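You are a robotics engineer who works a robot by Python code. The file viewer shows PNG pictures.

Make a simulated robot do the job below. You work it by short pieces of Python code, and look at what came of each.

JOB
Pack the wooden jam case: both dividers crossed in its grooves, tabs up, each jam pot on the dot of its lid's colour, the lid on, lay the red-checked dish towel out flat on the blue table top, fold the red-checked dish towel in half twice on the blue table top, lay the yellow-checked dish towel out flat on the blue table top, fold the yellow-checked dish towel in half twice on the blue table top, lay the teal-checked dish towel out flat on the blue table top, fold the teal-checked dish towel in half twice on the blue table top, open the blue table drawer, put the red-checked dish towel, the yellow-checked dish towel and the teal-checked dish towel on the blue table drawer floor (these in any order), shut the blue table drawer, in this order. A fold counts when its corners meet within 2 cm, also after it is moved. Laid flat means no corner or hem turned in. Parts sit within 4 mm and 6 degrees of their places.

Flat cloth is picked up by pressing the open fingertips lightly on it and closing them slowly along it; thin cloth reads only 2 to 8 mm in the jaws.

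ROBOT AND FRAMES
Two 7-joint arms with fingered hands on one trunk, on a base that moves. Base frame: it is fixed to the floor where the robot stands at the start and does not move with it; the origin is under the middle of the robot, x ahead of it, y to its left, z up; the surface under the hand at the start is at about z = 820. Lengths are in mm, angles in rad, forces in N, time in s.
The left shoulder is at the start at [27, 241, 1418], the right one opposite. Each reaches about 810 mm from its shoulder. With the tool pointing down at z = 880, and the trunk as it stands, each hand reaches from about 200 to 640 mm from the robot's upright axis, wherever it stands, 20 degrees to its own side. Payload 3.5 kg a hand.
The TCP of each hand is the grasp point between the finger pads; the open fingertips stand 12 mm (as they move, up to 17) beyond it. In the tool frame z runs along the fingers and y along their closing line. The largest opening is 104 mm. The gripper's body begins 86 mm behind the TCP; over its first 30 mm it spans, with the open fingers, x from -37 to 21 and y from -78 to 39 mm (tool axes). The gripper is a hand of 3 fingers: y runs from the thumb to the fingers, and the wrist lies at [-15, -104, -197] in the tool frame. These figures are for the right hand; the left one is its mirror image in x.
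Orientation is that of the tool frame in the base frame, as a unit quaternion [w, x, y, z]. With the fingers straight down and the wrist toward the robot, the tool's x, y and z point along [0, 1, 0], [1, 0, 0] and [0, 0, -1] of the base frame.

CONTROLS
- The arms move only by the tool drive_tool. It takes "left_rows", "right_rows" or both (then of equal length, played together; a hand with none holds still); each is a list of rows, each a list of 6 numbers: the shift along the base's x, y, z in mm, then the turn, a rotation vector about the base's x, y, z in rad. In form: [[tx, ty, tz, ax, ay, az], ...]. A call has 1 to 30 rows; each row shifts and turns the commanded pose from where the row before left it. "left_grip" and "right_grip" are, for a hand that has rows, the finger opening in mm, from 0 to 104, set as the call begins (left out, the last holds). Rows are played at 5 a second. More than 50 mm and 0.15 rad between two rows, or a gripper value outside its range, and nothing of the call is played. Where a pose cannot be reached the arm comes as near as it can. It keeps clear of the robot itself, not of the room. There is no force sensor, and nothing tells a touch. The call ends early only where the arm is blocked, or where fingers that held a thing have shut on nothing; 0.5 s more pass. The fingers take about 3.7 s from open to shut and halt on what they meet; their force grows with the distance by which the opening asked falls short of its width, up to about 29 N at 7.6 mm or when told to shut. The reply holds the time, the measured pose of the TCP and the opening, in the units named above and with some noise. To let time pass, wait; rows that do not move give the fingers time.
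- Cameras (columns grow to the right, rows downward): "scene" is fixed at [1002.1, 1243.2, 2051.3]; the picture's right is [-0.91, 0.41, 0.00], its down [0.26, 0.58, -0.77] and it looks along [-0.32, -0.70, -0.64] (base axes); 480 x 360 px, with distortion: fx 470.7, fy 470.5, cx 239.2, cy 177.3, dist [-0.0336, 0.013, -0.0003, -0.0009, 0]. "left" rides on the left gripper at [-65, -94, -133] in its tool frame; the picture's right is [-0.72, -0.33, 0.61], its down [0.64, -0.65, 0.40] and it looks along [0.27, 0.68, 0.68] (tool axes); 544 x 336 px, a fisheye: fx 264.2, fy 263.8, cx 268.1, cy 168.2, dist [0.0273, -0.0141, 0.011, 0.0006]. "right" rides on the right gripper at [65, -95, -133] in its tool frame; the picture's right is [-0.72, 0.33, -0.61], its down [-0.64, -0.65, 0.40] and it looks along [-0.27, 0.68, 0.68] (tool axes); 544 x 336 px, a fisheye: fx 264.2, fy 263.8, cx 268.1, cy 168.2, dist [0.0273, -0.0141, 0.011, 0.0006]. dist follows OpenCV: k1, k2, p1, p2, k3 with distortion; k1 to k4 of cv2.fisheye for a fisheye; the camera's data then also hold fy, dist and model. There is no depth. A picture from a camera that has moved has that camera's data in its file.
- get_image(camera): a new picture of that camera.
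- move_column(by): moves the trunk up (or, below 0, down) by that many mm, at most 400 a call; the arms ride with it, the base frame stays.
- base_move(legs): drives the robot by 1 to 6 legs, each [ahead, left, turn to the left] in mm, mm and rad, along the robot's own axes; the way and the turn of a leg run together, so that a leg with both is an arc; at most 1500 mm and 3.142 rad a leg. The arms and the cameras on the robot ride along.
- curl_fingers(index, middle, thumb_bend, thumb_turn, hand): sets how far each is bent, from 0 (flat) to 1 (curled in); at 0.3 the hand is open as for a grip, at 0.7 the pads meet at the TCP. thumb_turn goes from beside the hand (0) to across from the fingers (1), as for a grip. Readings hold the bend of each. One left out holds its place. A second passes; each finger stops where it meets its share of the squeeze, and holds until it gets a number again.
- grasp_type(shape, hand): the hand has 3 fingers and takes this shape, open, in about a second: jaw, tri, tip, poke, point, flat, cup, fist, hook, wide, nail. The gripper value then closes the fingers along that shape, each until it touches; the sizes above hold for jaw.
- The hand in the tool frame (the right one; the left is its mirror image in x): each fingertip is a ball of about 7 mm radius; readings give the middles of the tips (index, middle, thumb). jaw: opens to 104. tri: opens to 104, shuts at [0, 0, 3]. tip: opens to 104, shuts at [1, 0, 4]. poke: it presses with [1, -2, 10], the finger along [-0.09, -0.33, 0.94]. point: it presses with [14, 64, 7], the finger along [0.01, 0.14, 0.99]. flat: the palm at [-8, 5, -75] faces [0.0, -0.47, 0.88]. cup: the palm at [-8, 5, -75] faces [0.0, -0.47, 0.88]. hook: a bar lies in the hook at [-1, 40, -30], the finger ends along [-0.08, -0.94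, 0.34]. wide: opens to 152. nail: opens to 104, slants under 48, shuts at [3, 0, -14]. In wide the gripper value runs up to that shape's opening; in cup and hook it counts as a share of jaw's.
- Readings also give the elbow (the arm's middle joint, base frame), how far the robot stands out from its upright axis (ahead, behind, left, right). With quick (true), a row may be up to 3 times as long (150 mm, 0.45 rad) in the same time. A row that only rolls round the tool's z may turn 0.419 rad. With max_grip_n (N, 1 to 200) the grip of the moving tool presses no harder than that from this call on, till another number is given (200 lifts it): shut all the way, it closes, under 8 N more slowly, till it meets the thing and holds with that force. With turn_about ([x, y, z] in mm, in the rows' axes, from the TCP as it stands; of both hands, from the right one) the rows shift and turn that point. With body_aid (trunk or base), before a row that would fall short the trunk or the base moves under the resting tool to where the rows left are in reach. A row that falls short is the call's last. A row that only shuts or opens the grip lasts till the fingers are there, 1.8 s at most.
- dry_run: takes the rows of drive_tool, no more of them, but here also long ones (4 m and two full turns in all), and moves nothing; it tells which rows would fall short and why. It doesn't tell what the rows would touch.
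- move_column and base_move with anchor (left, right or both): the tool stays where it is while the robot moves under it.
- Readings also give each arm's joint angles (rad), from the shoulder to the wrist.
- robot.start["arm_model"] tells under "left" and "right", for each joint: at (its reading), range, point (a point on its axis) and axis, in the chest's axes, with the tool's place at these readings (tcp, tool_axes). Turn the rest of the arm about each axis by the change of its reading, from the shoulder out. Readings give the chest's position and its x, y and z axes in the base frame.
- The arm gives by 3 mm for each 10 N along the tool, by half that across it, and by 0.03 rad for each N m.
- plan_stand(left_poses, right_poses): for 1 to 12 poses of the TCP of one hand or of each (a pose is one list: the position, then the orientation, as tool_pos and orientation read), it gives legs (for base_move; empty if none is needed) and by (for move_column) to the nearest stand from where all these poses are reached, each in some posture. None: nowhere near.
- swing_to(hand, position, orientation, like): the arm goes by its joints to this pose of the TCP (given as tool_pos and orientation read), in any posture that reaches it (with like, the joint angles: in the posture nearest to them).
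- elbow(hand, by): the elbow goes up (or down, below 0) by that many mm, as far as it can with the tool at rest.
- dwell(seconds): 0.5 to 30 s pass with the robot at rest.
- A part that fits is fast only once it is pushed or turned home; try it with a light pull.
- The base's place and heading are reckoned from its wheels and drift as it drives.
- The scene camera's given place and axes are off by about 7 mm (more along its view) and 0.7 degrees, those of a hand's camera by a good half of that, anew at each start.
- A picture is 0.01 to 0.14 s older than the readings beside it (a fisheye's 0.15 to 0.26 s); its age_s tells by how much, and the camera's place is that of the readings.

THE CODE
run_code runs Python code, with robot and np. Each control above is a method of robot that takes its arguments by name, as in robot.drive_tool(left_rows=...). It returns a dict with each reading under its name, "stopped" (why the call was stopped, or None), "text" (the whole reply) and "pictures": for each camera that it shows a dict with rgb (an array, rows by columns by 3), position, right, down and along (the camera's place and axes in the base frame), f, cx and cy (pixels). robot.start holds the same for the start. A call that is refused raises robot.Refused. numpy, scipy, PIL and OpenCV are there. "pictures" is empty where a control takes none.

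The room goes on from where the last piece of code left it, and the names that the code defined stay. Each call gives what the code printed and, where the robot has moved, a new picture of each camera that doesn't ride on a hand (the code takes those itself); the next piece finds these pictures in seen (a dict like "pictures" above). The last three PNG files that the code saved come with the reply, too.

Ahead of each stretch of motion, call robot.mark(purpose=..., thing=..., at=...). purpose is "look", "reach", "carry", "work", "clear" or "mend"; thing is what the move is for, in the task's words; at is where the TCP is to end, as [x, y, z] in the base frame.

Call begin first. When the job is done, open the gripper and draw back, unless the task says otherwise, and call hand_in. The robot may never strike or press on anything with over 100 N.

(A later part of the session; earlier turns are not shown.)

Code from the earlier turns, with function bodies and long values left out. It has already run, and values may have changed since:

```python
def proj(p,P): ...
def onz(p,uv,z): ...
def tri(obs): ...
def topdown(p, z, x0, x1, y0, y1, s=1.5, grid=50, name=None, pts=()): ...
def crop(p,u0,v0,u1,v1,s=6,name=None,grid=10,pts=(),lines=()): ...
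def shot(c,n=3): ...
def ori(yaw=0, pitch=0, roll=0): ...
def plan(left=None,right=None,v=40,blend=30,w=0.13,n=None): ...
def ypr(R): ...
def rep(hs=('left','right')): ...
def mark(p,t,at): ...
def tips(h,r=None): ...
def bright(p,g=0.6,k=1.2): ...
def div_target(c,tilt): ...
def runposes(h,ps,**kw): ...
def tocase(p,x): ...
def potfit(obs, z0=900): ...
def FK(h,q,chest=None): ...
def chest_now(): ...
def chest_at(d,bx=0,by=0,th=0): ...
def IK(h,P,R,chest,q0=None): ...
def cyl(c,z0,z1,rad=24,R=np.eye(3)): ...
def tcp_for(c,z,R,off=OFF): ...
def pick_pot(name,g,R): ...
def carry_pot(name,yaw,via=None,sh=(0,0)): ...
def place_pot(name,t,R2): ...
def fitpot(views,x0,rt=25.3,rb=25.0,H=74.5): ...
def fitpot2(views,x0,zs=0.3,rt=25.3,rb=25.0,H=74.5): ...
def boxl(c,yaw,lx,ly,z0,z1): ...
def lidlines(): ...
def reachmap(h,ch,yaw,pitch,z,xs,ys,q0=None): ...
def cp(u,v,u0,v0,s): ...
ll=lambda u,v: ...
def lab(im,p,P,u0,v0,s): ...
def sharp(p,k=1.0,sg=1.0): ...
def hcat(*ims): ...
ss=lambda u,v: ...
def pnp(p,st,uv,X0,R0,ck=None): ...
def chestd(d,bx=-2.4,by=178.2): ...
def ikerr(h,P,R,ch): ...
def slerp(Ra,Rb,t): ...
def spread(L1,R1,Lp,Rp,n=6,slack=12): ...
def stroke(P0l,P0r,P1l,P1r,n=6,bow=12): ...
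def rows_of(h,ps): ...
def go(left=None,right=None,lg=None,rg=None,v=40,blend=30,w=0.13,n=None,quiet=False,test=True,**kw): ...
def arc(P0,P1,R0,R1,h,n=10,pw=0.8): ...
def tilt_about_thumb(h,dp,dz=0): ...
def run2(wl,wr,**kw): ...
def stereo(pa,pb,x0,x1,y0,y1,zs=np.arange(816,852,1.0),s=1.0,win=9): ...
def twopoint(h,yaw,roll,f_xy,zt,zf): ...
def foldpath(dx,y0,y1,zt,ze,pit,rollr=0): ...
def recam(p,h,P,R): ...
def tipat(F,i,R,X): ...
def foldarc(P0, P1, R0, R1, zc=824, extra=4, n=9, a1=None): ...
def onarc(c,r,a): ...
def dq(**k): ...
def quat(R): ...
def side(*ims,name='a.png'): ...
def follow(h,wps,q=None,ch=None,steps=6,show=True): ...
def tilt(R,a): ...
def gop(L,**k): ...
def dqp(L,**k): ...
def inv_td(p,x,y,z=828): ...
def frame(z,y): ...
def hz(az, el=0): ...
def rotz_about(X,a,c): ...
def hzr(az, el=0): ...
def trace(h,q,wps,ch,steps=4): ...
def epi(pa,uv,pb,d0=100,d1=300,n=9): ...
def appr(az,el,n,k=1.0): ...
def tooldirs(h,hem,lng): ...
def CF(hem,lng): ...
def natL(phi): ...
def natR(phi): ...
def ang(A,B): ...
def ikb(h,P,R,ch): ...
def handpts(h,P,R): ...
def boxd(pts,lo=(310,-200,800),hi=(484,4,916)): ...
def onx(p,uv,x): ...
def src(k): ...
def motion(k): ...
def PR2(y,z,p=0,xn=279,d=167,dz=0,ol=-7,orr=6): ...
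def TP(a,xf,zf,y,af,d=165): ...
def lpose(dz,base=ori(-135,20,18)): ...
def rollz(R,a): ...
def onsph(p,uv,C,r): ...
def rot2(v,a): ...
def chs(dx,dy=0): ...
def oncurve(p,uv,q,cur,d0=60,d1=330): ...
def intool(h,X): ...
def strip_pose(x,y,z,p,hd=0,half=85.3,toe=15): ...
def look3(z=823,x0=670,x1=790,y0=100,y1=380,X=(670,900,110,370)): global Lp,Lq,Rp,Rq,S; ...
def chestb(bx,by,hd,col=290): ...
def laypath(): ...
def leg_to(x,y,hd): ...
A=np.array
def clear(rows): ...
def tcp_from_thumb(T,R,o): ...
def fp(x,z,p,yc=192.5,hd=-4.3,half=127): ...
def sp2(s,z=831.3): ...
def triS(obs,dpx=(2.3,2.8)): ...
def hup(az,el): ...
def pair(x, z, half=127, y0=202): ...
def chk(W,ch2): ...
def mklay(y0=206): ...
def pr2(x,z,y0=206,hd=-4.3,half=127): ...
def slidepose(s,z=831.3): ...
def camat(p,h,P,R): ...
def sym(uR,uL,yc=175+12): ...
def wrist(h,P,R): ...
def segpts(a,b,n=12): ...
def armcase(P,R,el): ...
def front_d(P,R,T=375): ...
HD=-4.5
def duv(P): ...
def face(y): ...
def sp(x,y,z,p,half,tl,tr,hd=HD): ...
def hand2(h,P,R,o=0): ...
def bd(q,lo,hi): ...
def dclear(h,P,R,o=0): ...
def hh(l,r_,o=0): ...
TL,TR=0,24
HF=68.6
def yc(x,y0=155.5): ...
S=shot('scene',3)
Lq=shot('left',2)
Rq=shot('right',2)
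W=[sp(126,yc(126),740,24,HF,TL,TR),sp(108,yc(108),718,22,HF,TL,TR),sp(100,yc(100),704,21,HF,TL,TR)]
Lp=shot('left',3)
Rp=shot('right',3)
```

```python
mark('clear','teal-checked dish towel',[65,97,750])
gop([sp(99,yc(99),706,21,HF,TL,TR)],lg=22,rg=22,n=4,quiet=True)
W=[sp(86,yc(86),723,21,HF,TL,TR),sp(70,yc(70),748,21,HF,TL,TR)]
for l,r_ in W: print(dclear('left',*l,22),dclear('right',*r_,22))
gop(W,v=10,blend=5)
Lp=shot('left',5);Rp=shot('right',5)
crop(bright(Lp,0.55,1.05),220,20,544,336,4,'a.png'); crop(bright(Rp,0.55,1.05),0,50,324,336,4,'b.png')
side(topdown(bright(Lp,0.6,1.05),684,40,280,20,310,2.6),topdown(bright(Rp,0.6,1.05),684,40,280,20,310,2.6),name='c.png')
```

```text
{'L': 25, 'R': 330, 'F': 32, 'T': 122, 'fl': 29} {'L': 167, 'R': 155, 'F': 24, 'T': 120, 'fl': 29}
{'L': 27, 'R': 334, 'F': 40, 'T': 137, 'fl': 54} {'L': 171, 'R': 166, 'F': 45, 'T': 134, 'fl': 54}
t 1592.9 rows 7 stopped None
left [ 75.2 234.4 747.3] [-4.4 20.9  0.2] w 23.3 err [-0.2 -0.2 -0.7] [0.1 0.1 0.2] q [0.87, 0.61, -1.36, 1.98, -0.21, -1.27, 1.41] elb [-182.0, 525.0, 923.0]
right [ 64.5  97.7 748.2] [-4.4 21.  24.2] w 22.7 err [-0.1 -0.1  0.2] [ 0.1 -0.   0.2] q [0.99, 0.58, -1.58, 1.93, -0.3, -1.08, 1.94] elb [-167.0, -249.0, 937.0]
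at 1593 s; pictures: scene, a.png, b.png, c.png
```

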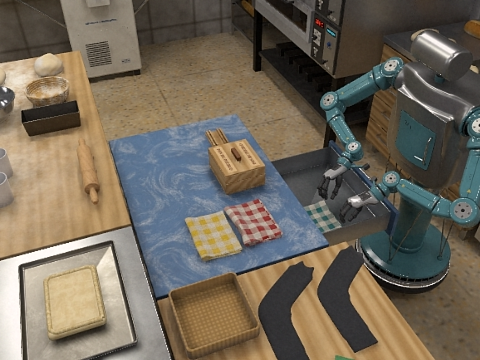

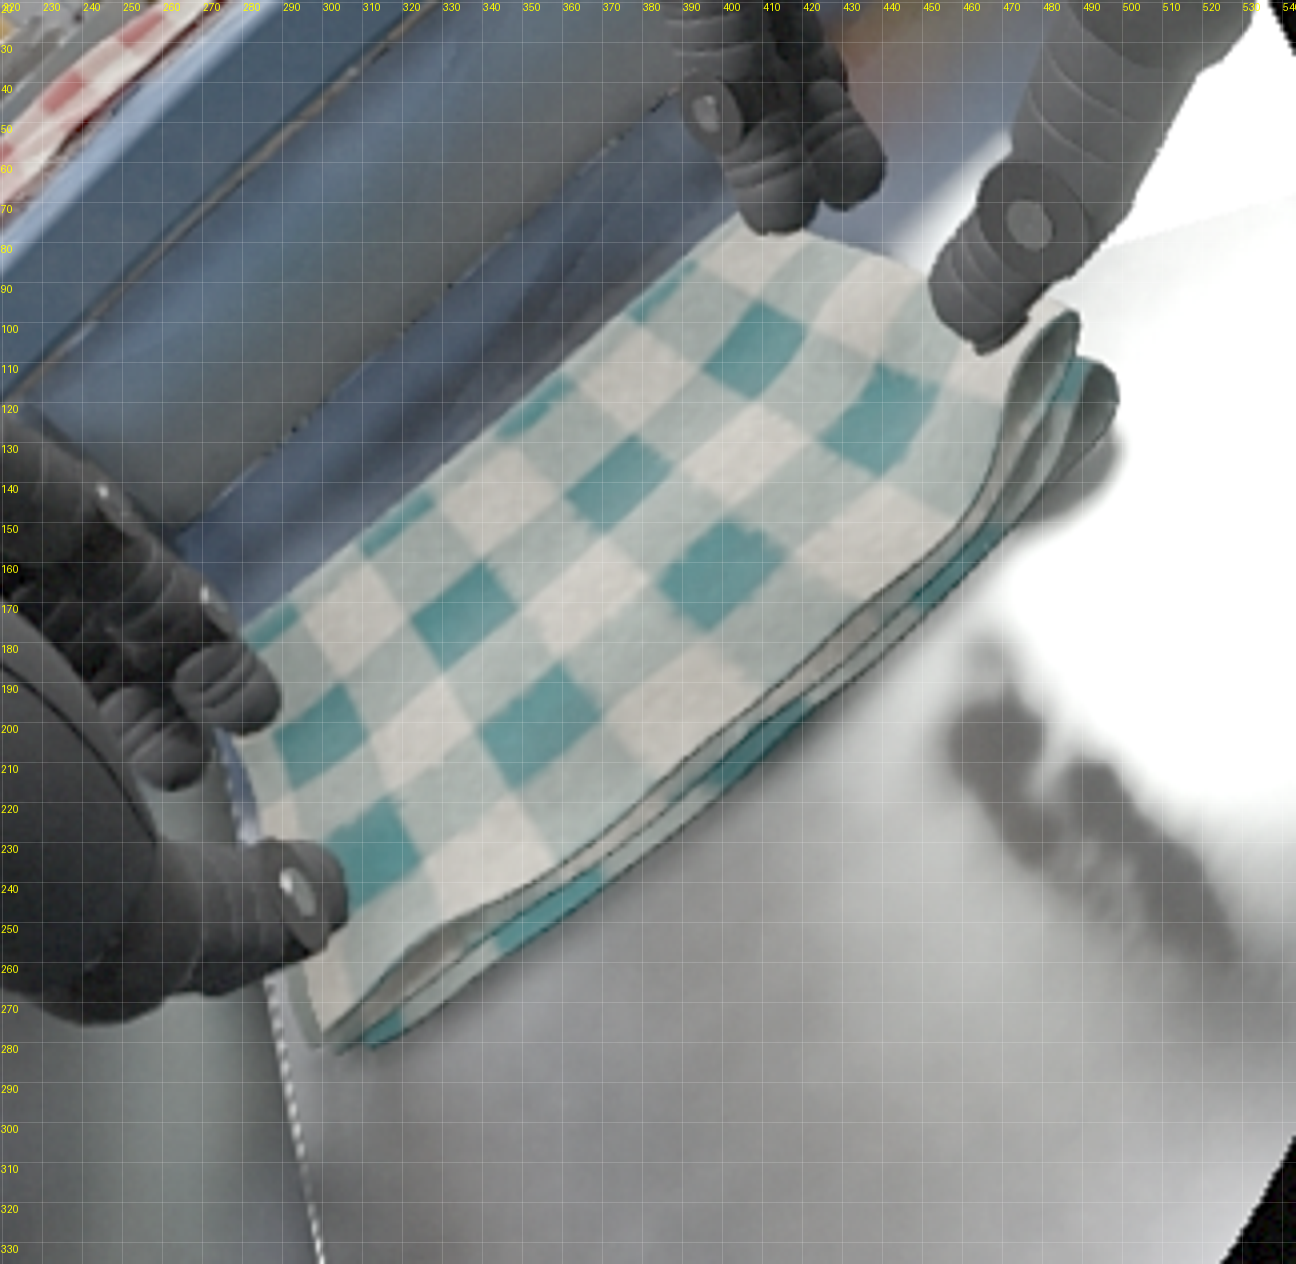

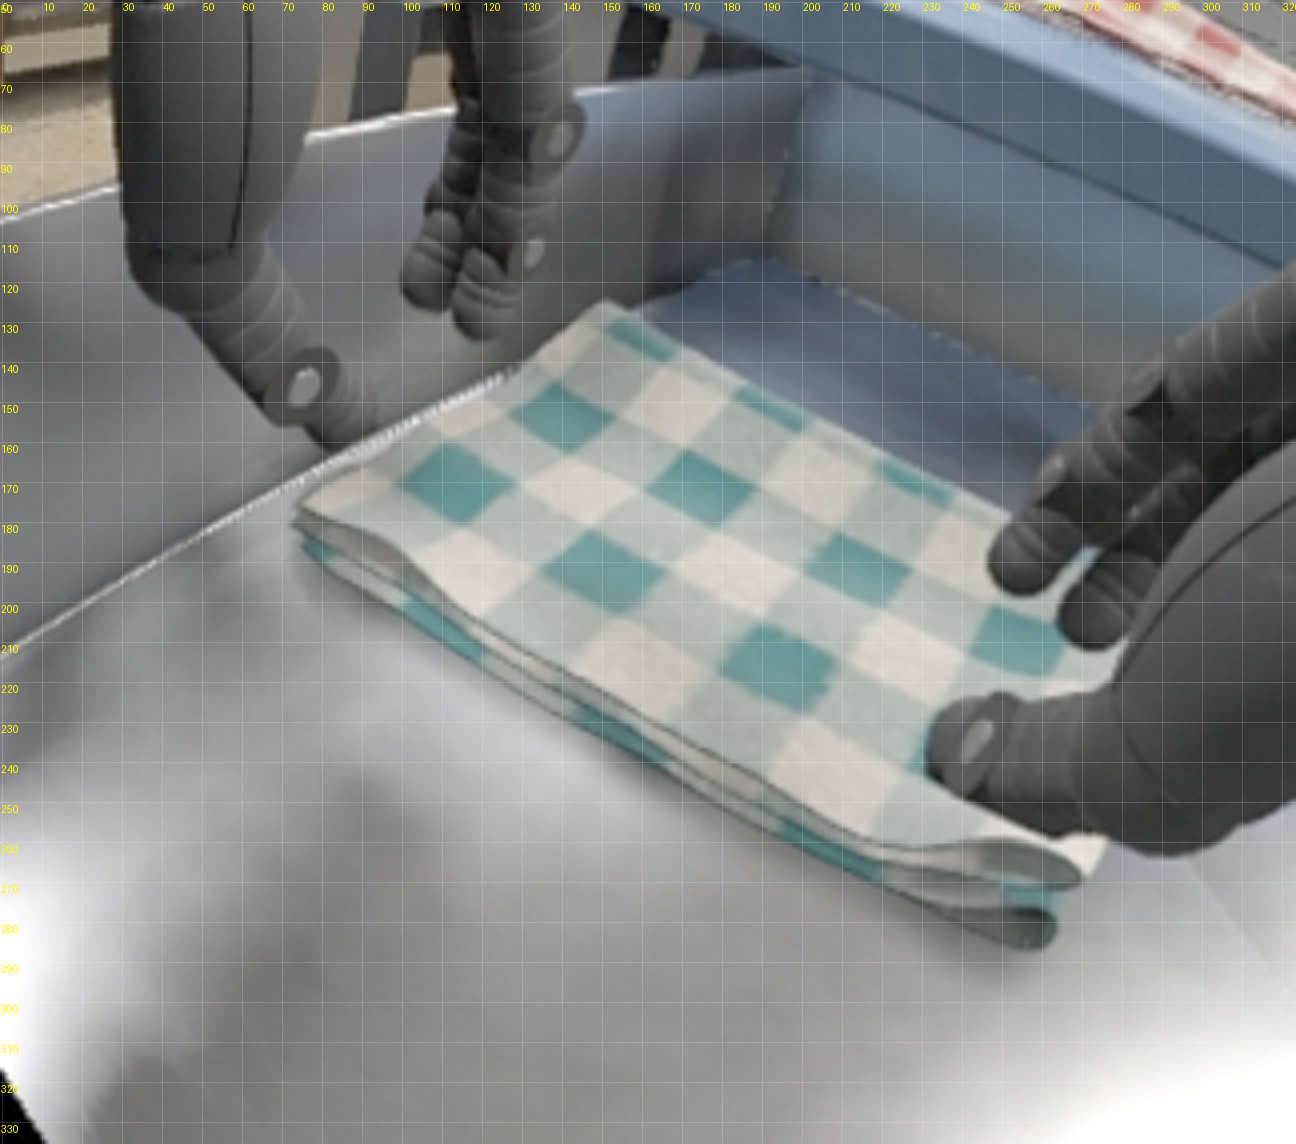

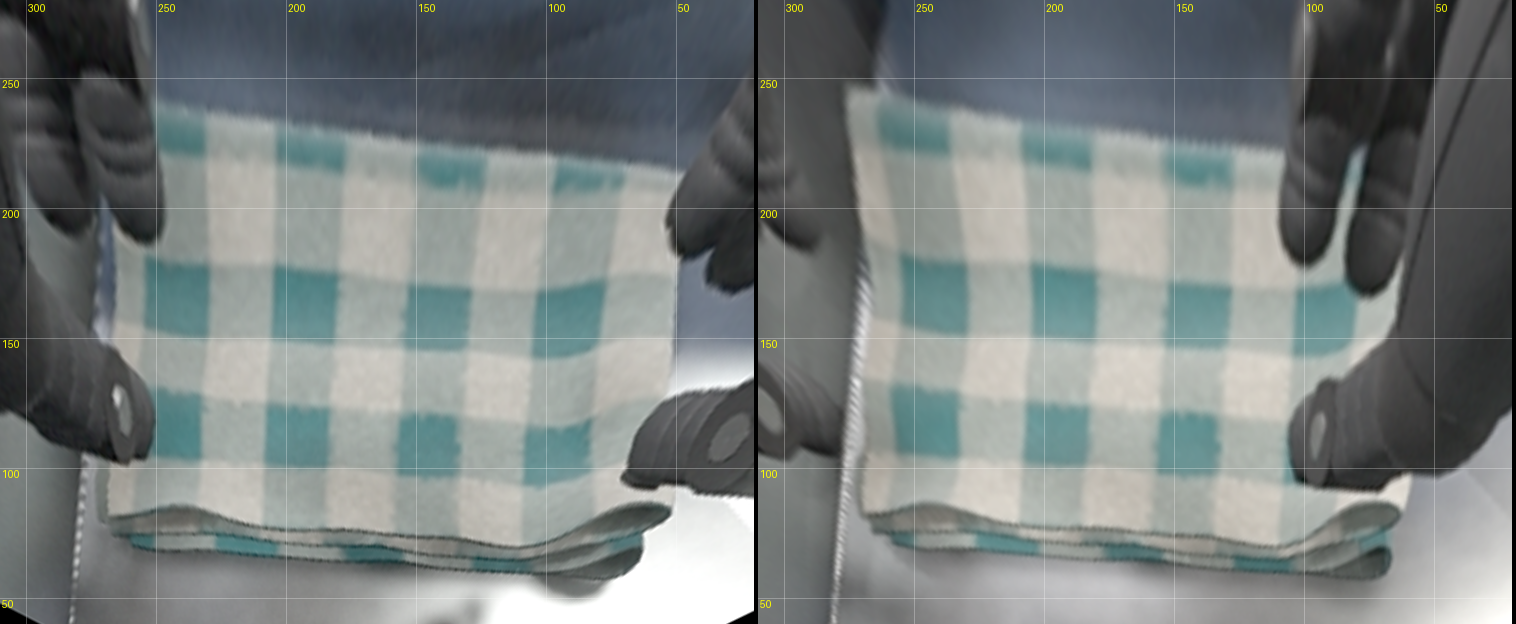

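```python
C=[]
for nm,ul,ur in (('top',(300,277.5),(73.5,175.5)),('3rd',(303,283),(72,180.5)),('2nd',(311.5,282),(75.5,186)),('bottom',(297,281.5),(72.5,178))):
    X,e=tri([(Lp,ul),(Rp,ur)]); C.append(X); print(nm,X.round(1),np.round(e,1).ravel(),duv(X).round())
print(np.round([[np.linalg.norm(a-b) for a in C] for b in C],1))
RP=ori(HD+6,28,4)
Lw=[(A([85,250,800.]),ori(-8,21,0)),(A([120,300,865.]),ori(-10,24,0)),(A([150,320,880.]),ori(-10,26,0))]
Rw=[(A([90,105,748.]),ori(HD+2,23,18)),(A([140,140,738.]),ori(HD+5,27,8)),(A([160,160,712.]),RP)]
rows,end=plan(Lw,Rw,22,10,0.13,None); print(clear(rows)[1],dq(left=Lw,right=Rw,v=22))
for l,r_ in zip(Lw,Rw): print(dclear('left',*l),dclear('right',*r_),hh(l,r_))
for P in ((160,160,692),(222,155,692)): print(dclear('right',A(P),RP))
print(onz(S,(329,151),0).round(),onz(S,(367,143),0).round(),onz(S,(470,225),0).round())
```

```text
top [ 77.1 265.6 689. ] [ 0.  0.  0. -0.] [[165. -17. 689.]]
3rd [ 78.2 269.3 680.3] [-0.1 -0.1 -0.1  0.1] [[166. -13. 680.]]
2nd [ 76.7 263.3 677.2] [-0.3 -0.5 -0.3  0.4] [[165. -19. 677.]]
bottom [ 87.2 276.8 675.3] [ 0.4  0.6  0.3 -0.5] [[174.  -5. 675.]]
[[ 0.   9.5 12.  20.4]
 [ 9.5  0.   6.9 12.7]
 [12.   6.9  0.  17.2]
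 [20.4 12.7 17.2  0. ]]
[24, 23, 41, 57, 70, 87, 106, 123, 137, 142] every row is in reach
{'L': 30, 'R': 371, 'F': 90, 'T': 139, 'fl': 110} {'L': 156, 'R': 187, 'F': 51, 'T': 118, 'fl': 58} 41
{'L': 86, 'R': 446, 'F': 153, 'T': 120, 'fl': 175} {'L': 94, 'R': 239, 'F': 56, 'T': 75, 'fl': 47} 105
{'L': 106, 'R': 471, 'F': 172, 'T': 102, 'fl': 189} {'L': 56, 'R': 262, 'F': 48, 'T': 64, 'fl': 21} 130
{'L': 54, 'R': 258, 'F': 38, 'T': 73, 'fl': 1}
{'L': 54, 'R': 258, 'F': 97, 'T': 19, 'fl': 1}
[-730. -960.    0.] [-1043.  -926.     0.] [-1106.    36.     0.]
at 1593 s; pictures: scene
```

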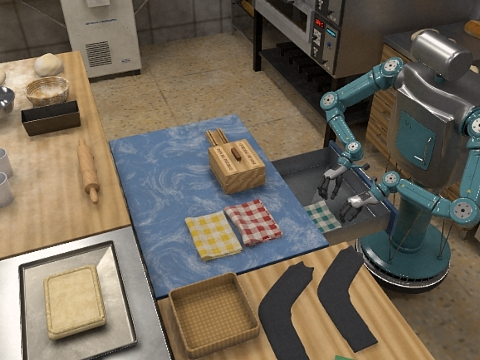

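```python
import time
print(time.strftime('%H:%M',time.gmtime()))
rep()
import inspect
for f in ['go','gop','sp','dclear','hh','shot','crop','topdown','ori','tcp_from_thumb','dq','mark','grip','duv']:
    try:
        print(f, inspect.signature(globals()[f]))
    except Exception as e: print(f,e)
pS=shot('scene','s'); pL=shot('left','l'); pR=shot('right','r')
```

```text
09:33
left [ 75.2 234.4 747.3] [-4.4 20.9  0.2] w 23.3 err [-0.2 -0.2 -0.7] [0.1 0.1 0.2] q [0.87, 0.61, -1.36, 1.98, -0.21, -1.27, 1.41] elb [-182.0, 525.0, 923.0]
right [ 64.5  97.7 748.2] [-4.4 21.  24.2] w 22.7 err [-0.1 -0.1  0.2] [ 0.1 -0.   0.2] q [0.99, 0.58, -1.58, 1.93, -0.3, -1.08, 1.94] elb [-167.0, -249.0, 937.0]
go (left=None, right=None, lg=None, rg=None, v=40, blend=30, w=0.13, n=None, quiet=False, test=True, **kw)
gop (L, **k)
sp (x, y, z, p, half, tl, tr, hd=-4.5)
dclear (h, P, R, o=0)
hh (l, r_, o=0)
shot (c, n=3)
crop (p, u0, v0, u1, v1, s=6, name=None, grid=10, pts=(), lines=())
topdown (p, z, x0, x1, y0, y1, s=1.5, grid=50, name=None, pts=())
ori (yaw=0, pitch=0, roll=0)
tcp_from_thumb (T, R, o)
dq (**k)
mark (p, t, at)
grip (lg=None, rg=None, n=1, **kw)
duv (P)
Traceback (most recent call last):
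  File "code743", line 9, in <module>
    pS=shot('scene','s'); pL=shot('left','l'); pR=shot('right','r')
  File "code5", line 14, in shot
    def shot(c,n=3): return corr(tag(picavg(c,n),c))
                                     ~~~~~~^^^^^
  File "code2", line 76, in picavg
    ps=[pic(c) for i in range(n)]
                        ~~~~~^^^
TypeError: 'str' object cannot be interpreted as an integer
at 1593 s; pictures: none, as the robot has not moved
```

```python
pS=shot('scene'); pL=shot('left'); pR=shot('right')
from PIL import Image
Image.fromarray(pS['rgb'].astype(np.uint8)).resize((960,720),Image.LANCZOS).save('s.png')
Image.fromarray(pL['rgb'].astype(np.uint8)).resize((1088,672),Image.LANCZOS).save('l.png')
Image.fromarray(pR['rgb'].astype(np.uint8)).resize((1088,672),Image.LANCZOS).save('r.png')
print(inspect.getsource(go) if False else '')
print(Lw); print(Rw); print(RP)
```

```text
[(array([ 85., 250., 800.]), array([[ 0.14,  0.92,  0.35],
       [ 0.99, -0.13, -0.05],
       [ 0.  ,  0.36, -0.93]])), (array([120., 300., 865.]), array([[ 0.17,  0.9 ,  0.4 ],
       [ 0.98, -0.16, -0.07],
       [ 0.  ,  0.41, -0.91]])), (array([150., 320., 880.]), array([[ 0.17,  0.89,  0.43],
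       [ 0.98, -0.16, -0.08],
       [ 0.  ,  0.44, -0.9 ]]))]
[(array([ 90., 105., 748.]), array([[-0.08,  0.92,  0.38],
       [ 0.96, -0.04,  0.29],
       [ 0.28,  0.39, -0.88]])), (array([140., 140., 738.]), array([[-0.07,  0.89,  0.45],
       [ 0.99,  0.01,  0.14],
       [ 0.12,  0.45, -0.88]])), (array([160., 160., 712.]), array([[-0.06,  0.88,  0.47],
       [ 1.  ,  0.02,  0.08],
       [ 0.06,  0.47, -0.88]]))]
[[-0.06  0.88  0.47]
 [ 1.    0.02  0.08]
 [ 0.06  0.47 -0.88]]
at 1593 s; pictures: s.png, l.png, r.png
```

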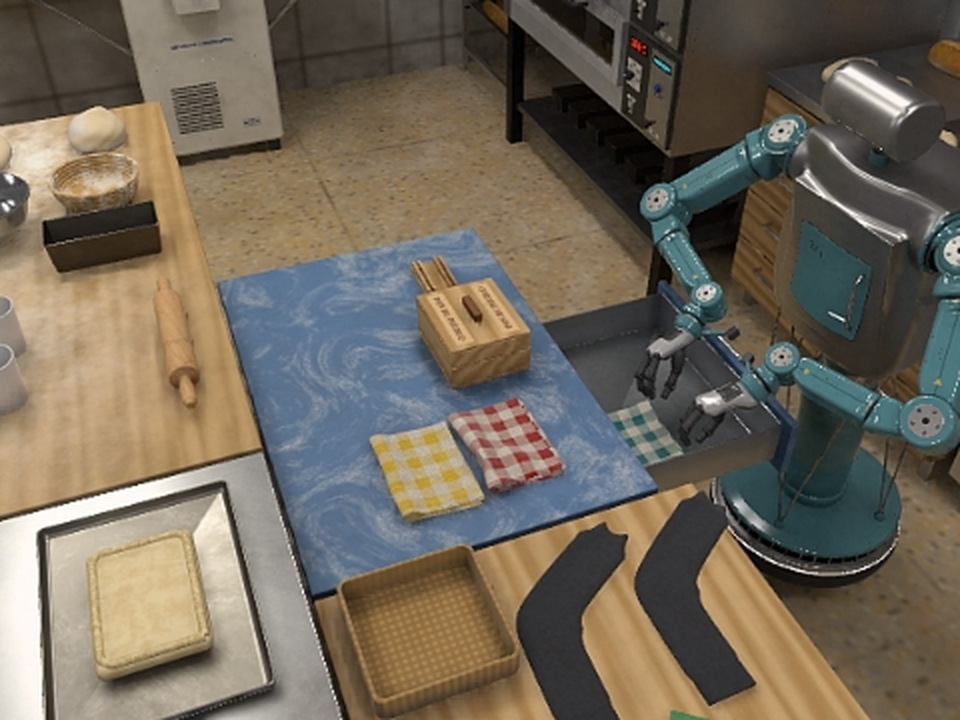

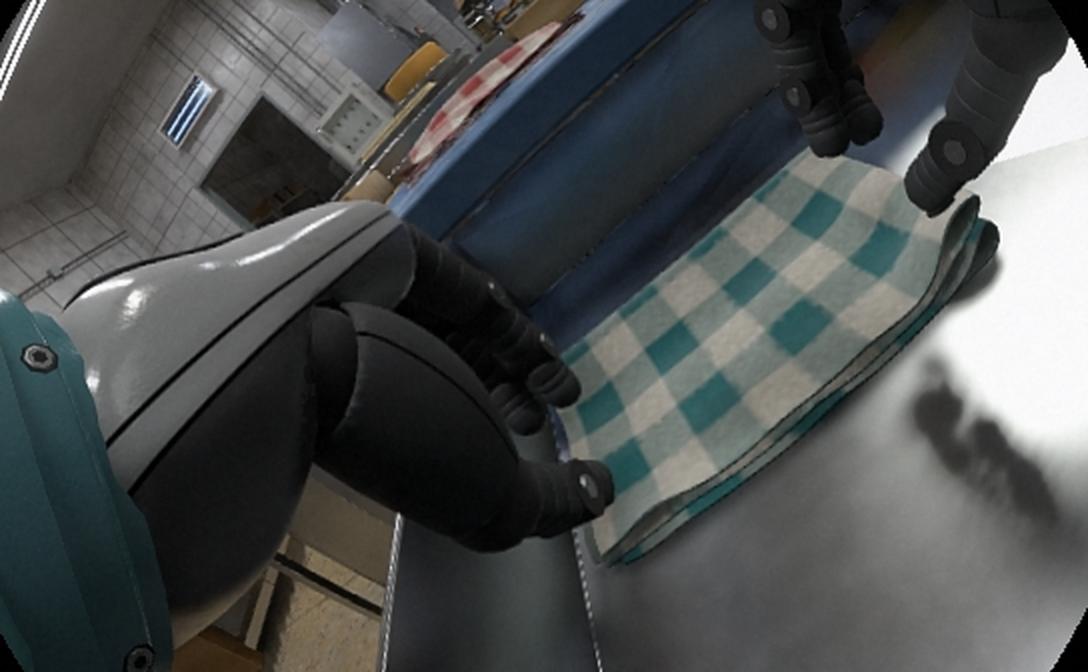

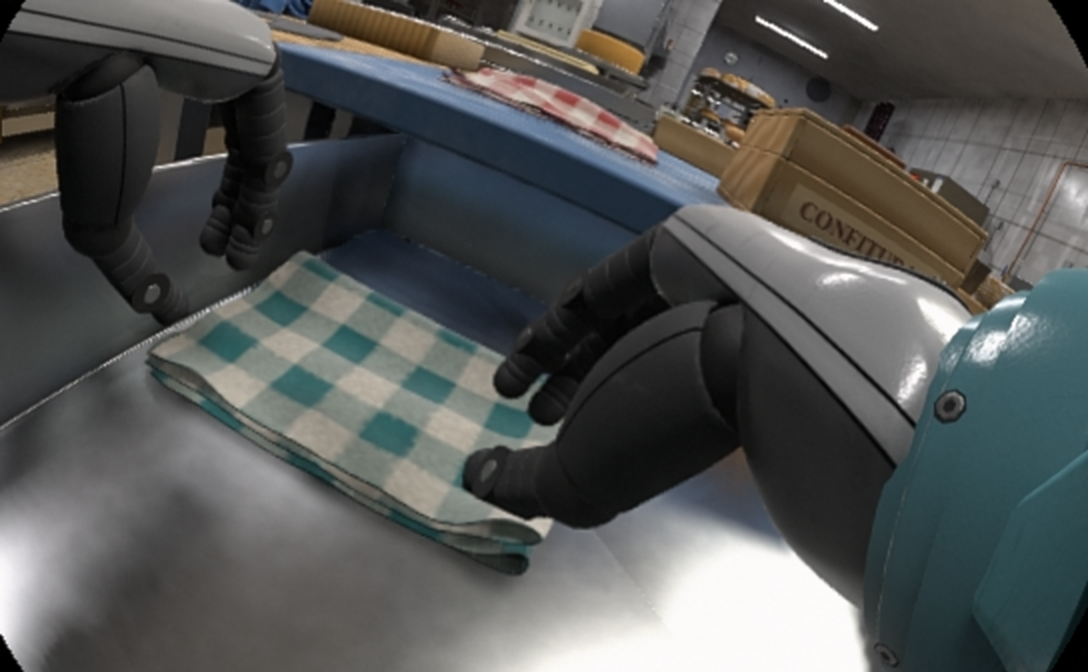

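```python
a=crop(pL,280,250,340,295,14,None,grid=10)
b=crop(pR,60,155,120,200,14,None,grid=10)
side(bright(a,1,1) if False else a,b,name='c.png')
```

```text
at 1593 s; pictures: c.png
```

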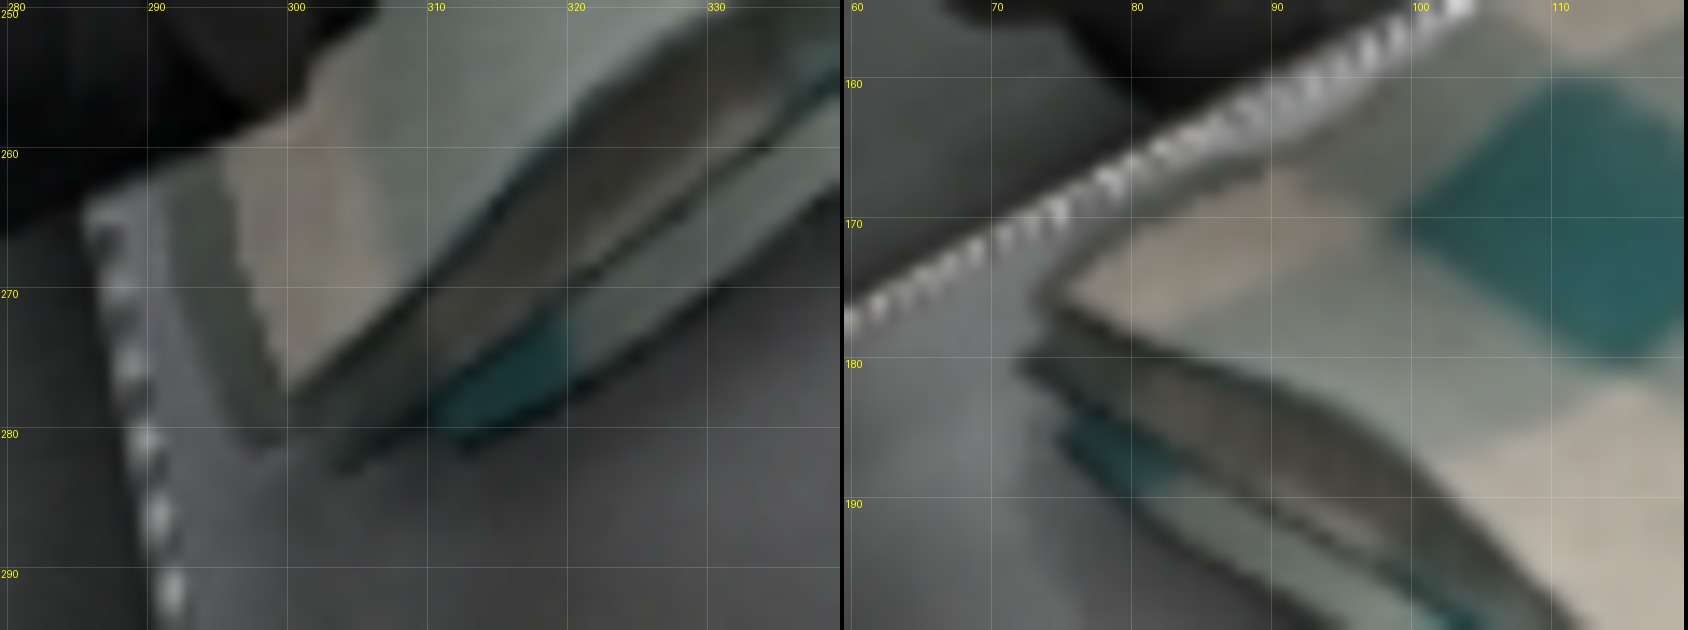

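```python
prs=[((300,278),(74.8,175.3)),((297.5,282),(73,175.7)),((303.5,283),(72,181)),((312.5,282),(74.7,186))]
Xs=[]
for l,r in prs:
    X,res=tri([(pL,l),(pR,r)]); Xs.append(X); print(np.round(X,1),np.round(res,1))
Xs=A(Xs)
print(np.round(np.linalg.norm(Xs[:,None]-Xs[None],axis=2),1))
```

```text
[ 80.7 267.8 685.5] [[-0.4 -0.6]
 [-0.3  0.5]]
[ 85.  275.  678.9] [[-0.5 -0.8]
 [-0.4  0.6]]
[ 77.9 268.9 680.2] [[-0. -0.]
 [-0.  0.]]
[ 72.9 260.7 681. ] [[-0.3 -0.5]
 [-0.3  0.4]]
[[ 0.  10.7  6.1 11.5]
 [10.7  0.   9.5 18.8]
 [ 6.1  9.5  0.   9.6]
 [11.5 18.8  9.6  0. ]]
at 1593 s; pictures: none, as the robot has not moved
```

```python
for z in (679,681,683):
    print(z,[np.round(onz(pL,l,z)[:2],1) for l,r in prs])
for P,R in Lw: print('L',dclear('left',P,R,22))
for P,R in Rw: print('R',dclear('right',P,R,0))
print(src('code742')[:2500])
```

```text
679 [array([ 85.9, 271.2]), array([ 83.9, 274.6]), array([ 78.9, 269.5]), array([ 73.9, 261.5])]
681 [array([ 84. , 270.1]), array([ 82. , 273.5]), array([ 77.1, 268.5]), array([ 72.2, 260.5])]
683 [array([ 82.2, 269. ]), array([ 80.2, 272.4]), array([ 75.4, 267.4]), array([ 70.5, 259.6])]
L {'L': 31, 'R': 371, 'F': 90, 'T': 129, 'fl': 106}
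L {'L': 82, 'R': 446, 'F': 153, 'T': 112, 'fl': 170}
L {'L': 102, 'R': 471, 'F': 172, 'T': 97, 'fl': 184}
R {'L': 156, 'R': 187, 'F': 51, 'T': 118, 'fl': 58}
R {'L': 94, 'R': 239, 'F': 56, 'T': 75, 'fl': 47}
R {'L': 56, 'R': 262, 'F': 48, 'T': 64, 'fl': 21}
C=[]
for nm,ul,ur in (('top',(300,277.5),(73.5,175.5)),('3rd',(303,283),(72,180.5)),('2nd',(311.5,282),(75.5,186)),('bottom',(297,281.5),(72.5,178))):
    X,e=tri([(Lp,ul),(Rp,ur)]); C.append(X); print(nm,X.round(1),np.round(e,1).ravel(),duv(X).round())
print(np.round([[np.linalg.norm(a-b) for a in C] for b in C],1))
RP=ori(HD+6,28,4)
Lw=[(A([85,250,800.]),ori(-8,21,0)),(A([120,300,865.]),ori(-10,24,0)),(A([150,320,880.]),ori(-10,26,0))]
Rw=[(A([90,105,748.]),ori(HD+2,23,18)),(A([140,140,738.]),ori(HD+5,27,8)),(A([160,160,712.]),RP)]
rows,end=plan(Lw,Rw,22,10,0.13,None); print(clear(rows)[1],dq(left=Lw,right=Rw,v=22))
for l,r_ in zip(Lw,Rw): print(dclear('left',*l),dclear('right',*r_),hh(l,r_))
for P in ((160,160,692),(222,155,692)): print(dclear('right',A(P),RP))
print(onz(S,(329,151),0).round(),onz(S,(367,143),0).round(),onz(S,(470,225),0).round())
at 1593 s; pictures: none, as the robot has not moved
```

```python
mark('reach','teal-checked dish towel',[160,160,712])
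pL0,pR0=pL,pR
go(left=Lw[:1],right=Rw[:2],rg=0,v=22,blend=10,max_grip_n=8)
pL1=shot('left'); pR1=shot('right')
C0=A([79,268,681.])
ul=proj(pL1,C0); ur=proj(pR1,C0); print(ul,ur)
ul=np.round(ul).astype(int).ravel(); ur=np.round(ur).astype(int).ravel()
a=crop(pL1,ul[0]-30,ul[1]-22,ul[0]+30,ul[1]+23,14,None,grid=10)
b=crop(pR1,max(ur[0]-30,0),ur[1]-22,max(ur[0]-30,0)+60,ur[1]+23,14,None,grid=10)
side(a,b,name='c.png')
Image.fromarray(pL1['rgb'].astype(np.uint8)).resize((1088,672),Image.LANCZOS).save('l.png')
```

```text
t 1594.5 rows 6 stopped None
left [ 84.6 249.6 799.8] [-8.  21.   0.1] w 23.3 err [-0.4 -0.4 -0.2] [ 0.1 -0.   0. ] q [0.97, 0.72, -1.32, 2.11, -0.05, -1.26, 1.32] elb [-173.0, 551.0, 955.0]
right [139.8 140.4 738.7] [ 0.6 26.7  8.1] w 0.0 err [-0.2  0.4  0.7] [0.1 0.3 0.1] q [1.1, 0.27, -1.61, 1.54, -0.24, -1.15, 1.76] elb [-123.0, -160.0, 941.0]
[354.91 299.6 ] [ 24.68 198.89]
at 1595 s; pictures: scene, c.png, l.png
```

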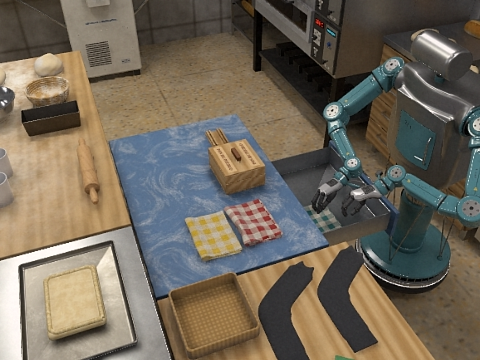

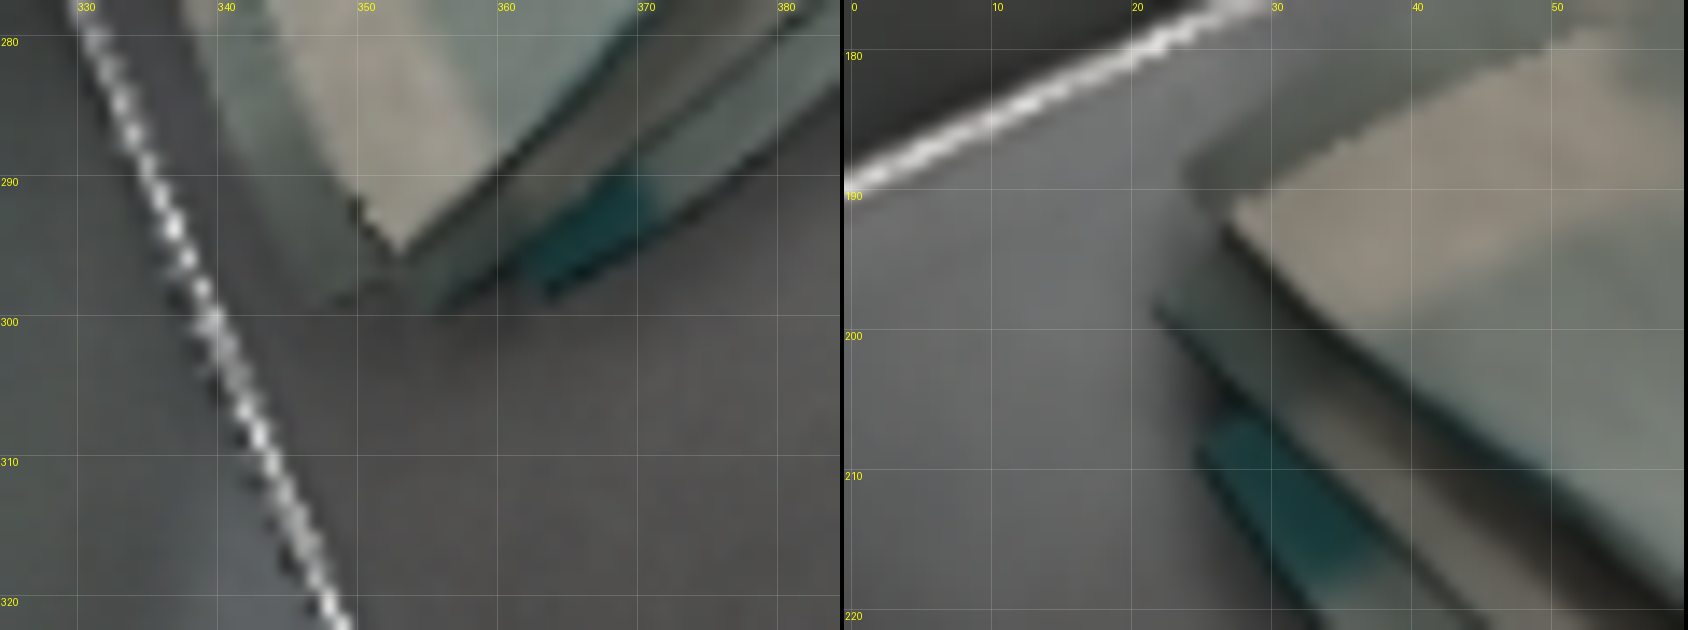

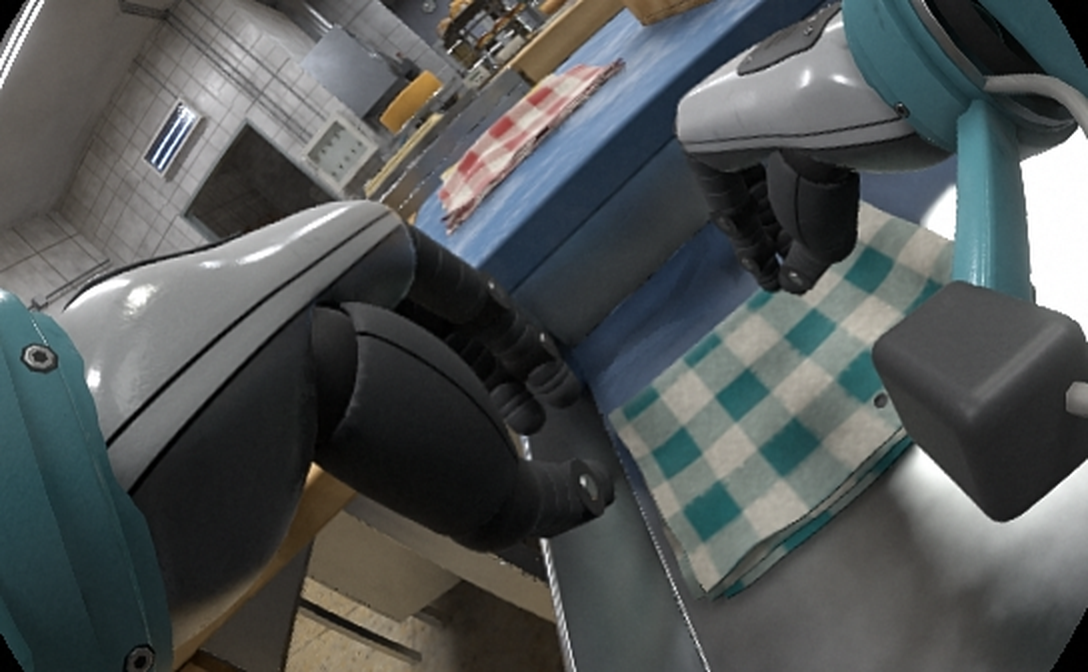

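```python
prs1=[((353,295.7),(26.7,192.3)),((347.5,299.5),(23.5,188)),((355,300),(21.5,199)),((363,299),(24.5,208.5))]
Xs=[]
for (l,r),(l1,r1) in zip(prs,prs1):
    X,res=tri([(pL0,l),(pR0,r),(pL1,l1),(pR1,r1)]); Xs.append(X); print(np.round(X,1),np.round(res,1).ravel())
Xs=A(Xs)
print(np.round(np.linalg.norm(Xs[:,None]-Xs[None],axis=2),1))
Xs=[]
for (l1,r1) in prs1:
    X,res=tri([(pL1,l1),(pR1,r1)]); Xs.append(X); print(np.round(X,1),np.round(res,1).ravel())
Xs=A(Xs)
print(np.round(np.linalg.norm(Xs[:,None]-Xs[None],axis=2),1))
```

```text
[ 79.1 266.4 687.6] [-0.2 -1.1 -0.5  0.1 -0.3  0.7  0.4  0.9]
[ 84.8 274.9 679.7] [-1.  -0.9 -0.6  0.1 -0.2  0.6  0.8  1.6]
[ 77.4 268.4 681.2] [-0.2 -0.4 -0.  -0.4  0.2  1.1  1.   0.4]
[ 74.1 261.8 680.1] [-1.1 -0.4 -0.2  0.   0.1  0.5  0.8  1.4]
[[ 0.  12.9  6.9 10.1]
 [12.9  0.  10.  16.9]
 [ 6.9 10.   0.   7.5]
 [10.1 16.9  7.5  0. ]]
[ 76.9 264.8 691.3] [ 0.   0.1  0.1 -0.1]
[ 81.7 272.8 684.9] [-0. -0. -0.  0.]
[ 75.3 266.9 685. ] [ 0.4  0.5  0.6 -0.7]
[ 71.9 260.5 684.3] [ 0.   0.1  0.1 -0.1]
[[ 0.  11.3  6.8  9.6]
 [11.3  0.   8.7 15.7]
 [ 6.8  8.7  0.   7.3]
 [ 9.6 15.7  7.3  0. ]]
at 1595 s; pictures: none, as the robot has not moved
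```

```python
mark('reach','teal-checked dish towel',[160,160,693])
go(left=Lw[1:],right=[Rw[2],(A([160,160,696.]),RP)],v=20,blend=10,max_grip_n=8)
print(tips('right'))
```

```text
t 1596.6 rows 8 stopped None
left [149.3 319.7 880. ] [-10.1  25.7   0.1] w 23.3 err [-0.7 -0.3  0. ] [ 0.1  0.3 -0.1] q [1.14, 0.92, -1.21, 2.07, 0.2, -1.01, 1.19] elb [-180.0, 599.0, 1014.0]
right [160.1 160.3 696. ] [ 1.6 28.   4. ] w 0.0 err [0.1 0.3 0. ] [0.  0.  0.1] q [1.08, 0.1, -1.66, 1.23, -0.31, -1.07, 1.81] elb [-125.0, -110.0, 930.0]
[[165.36 167.54 694.47]
 [165.57 150.27 694.76]
 [157.96 159.5  692.18]]
at 1597 s; pictures: scene
```

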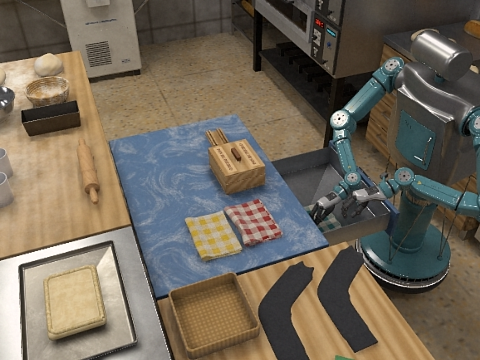

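```python
go(right=[(A([160,160,692.]),RP)],v=3,max_grip_n=8)
print(tips('right'))
```

```text
t 1597.3 rows 3 stopped None
right [159.8 160.6 694.4] [ 1.6 28.1  4.1] w 0.0 err [-0.2  0.6  2.4] [ 0.1 -0.1  0.1] q [1.07, 0.1, -1.66, 1.22, -0.32, -1.06, 1.82] elb [-126.1, -109.0, 929.0]
[[165.01 167.02 693.24]
 [164.54 149.46 692.66]
 [158.33 159.61 691.25]]
at 1597 s; pictures: scene
```

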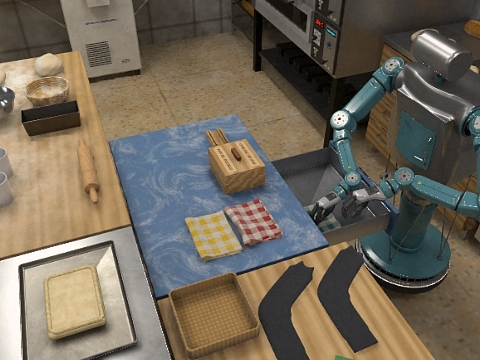

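```python
mark('carry','teal-checked dish towel',[222,152,693])
go(right=[(A([165,159.4,693.2]),RP),(A([222,152,693.2]),RP)],v=9,blend=3,max_grip_n=8)
pL=shot('left'); pR=shot('right')
Image.fromarray(pL['rgb'].astype(np.uint8)).resize((1088,672),Image.LANCZOS).save('l.png')
Image.fromarray(pR['rgb'].astype(np.uint8)).resize((1088,672),Image.LANCZOS).save('r.png')
```

```text
t 1599.4 rows 9 stopped None
right [220.9 152.2 694.4] [ 1.6 27.9  4.1] w 0.0 err [-1.1  0.2  1.2] [0.1 0.1 0.1] q [1.12, 0.0, -1.6, 0.9, -0.29, -0.83, 1.81] elb [-117.0, -80.0, 942.0]
at 1599 s; pictures: scene, l.png, r.png
```

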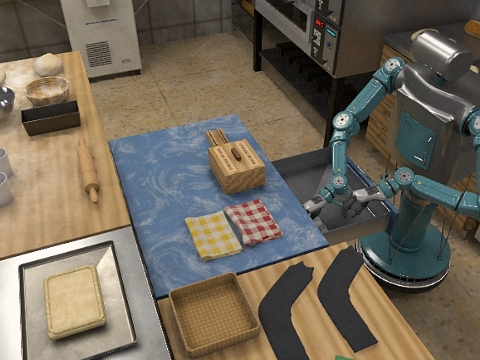

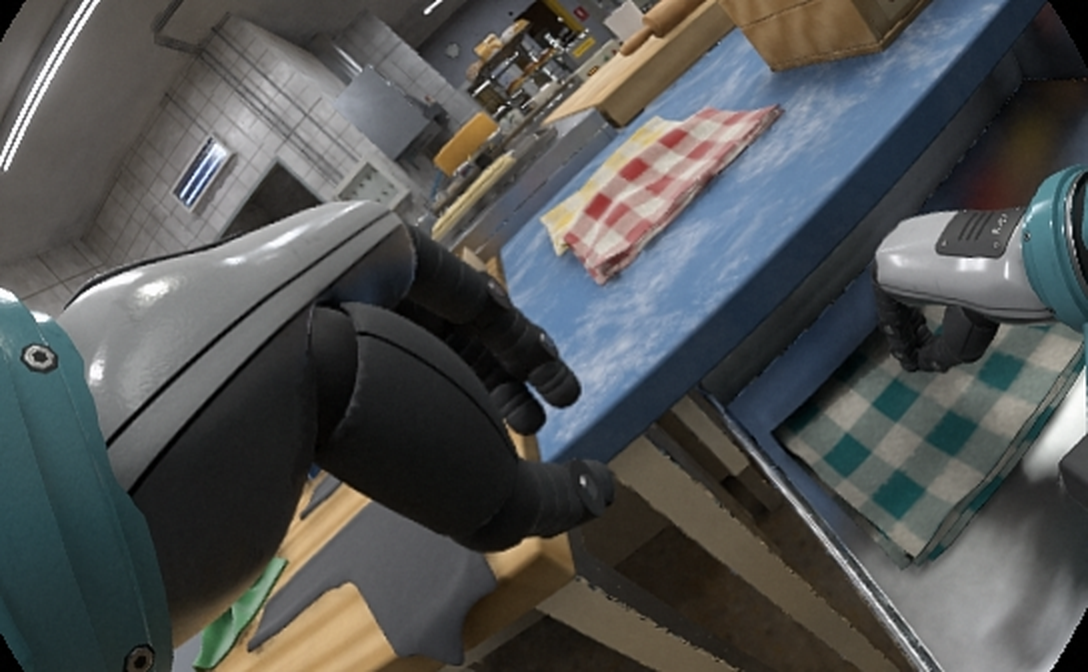

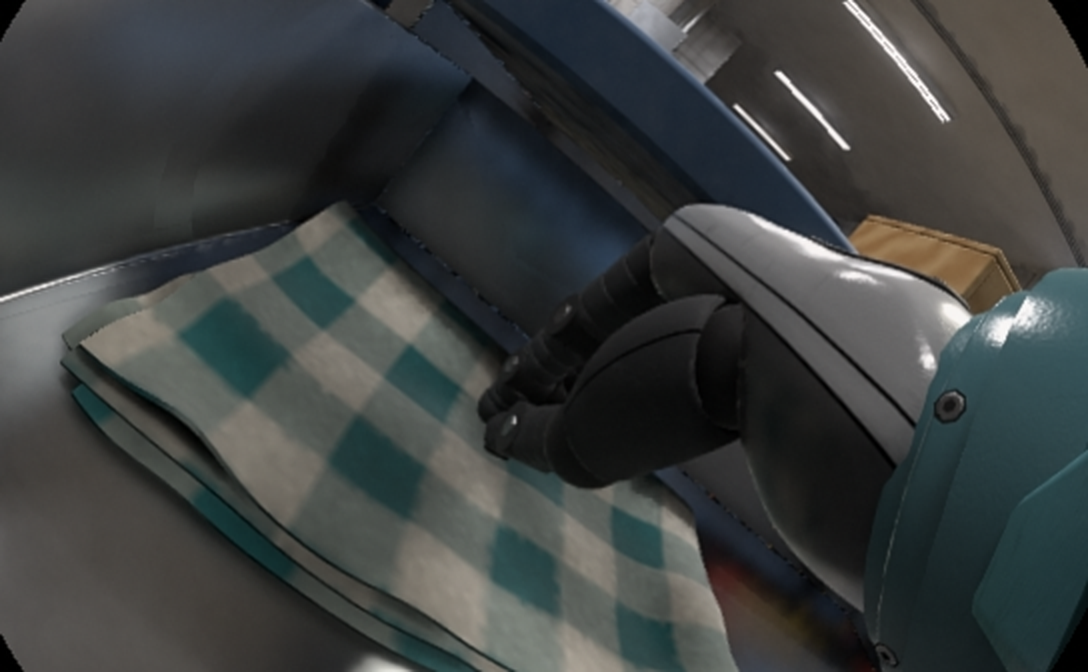

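```python
a=crop(pL,430,260,490,305,14,None,grid=10)
b=crop(pR,10,155,70,205,14,None,grid=10)
side(a,b,name='c.png')
topdown(pL,683,60,330,0,320,2.5,name='t.png')
```

```text
at 1599 s; pictures: c.png, t.png
```

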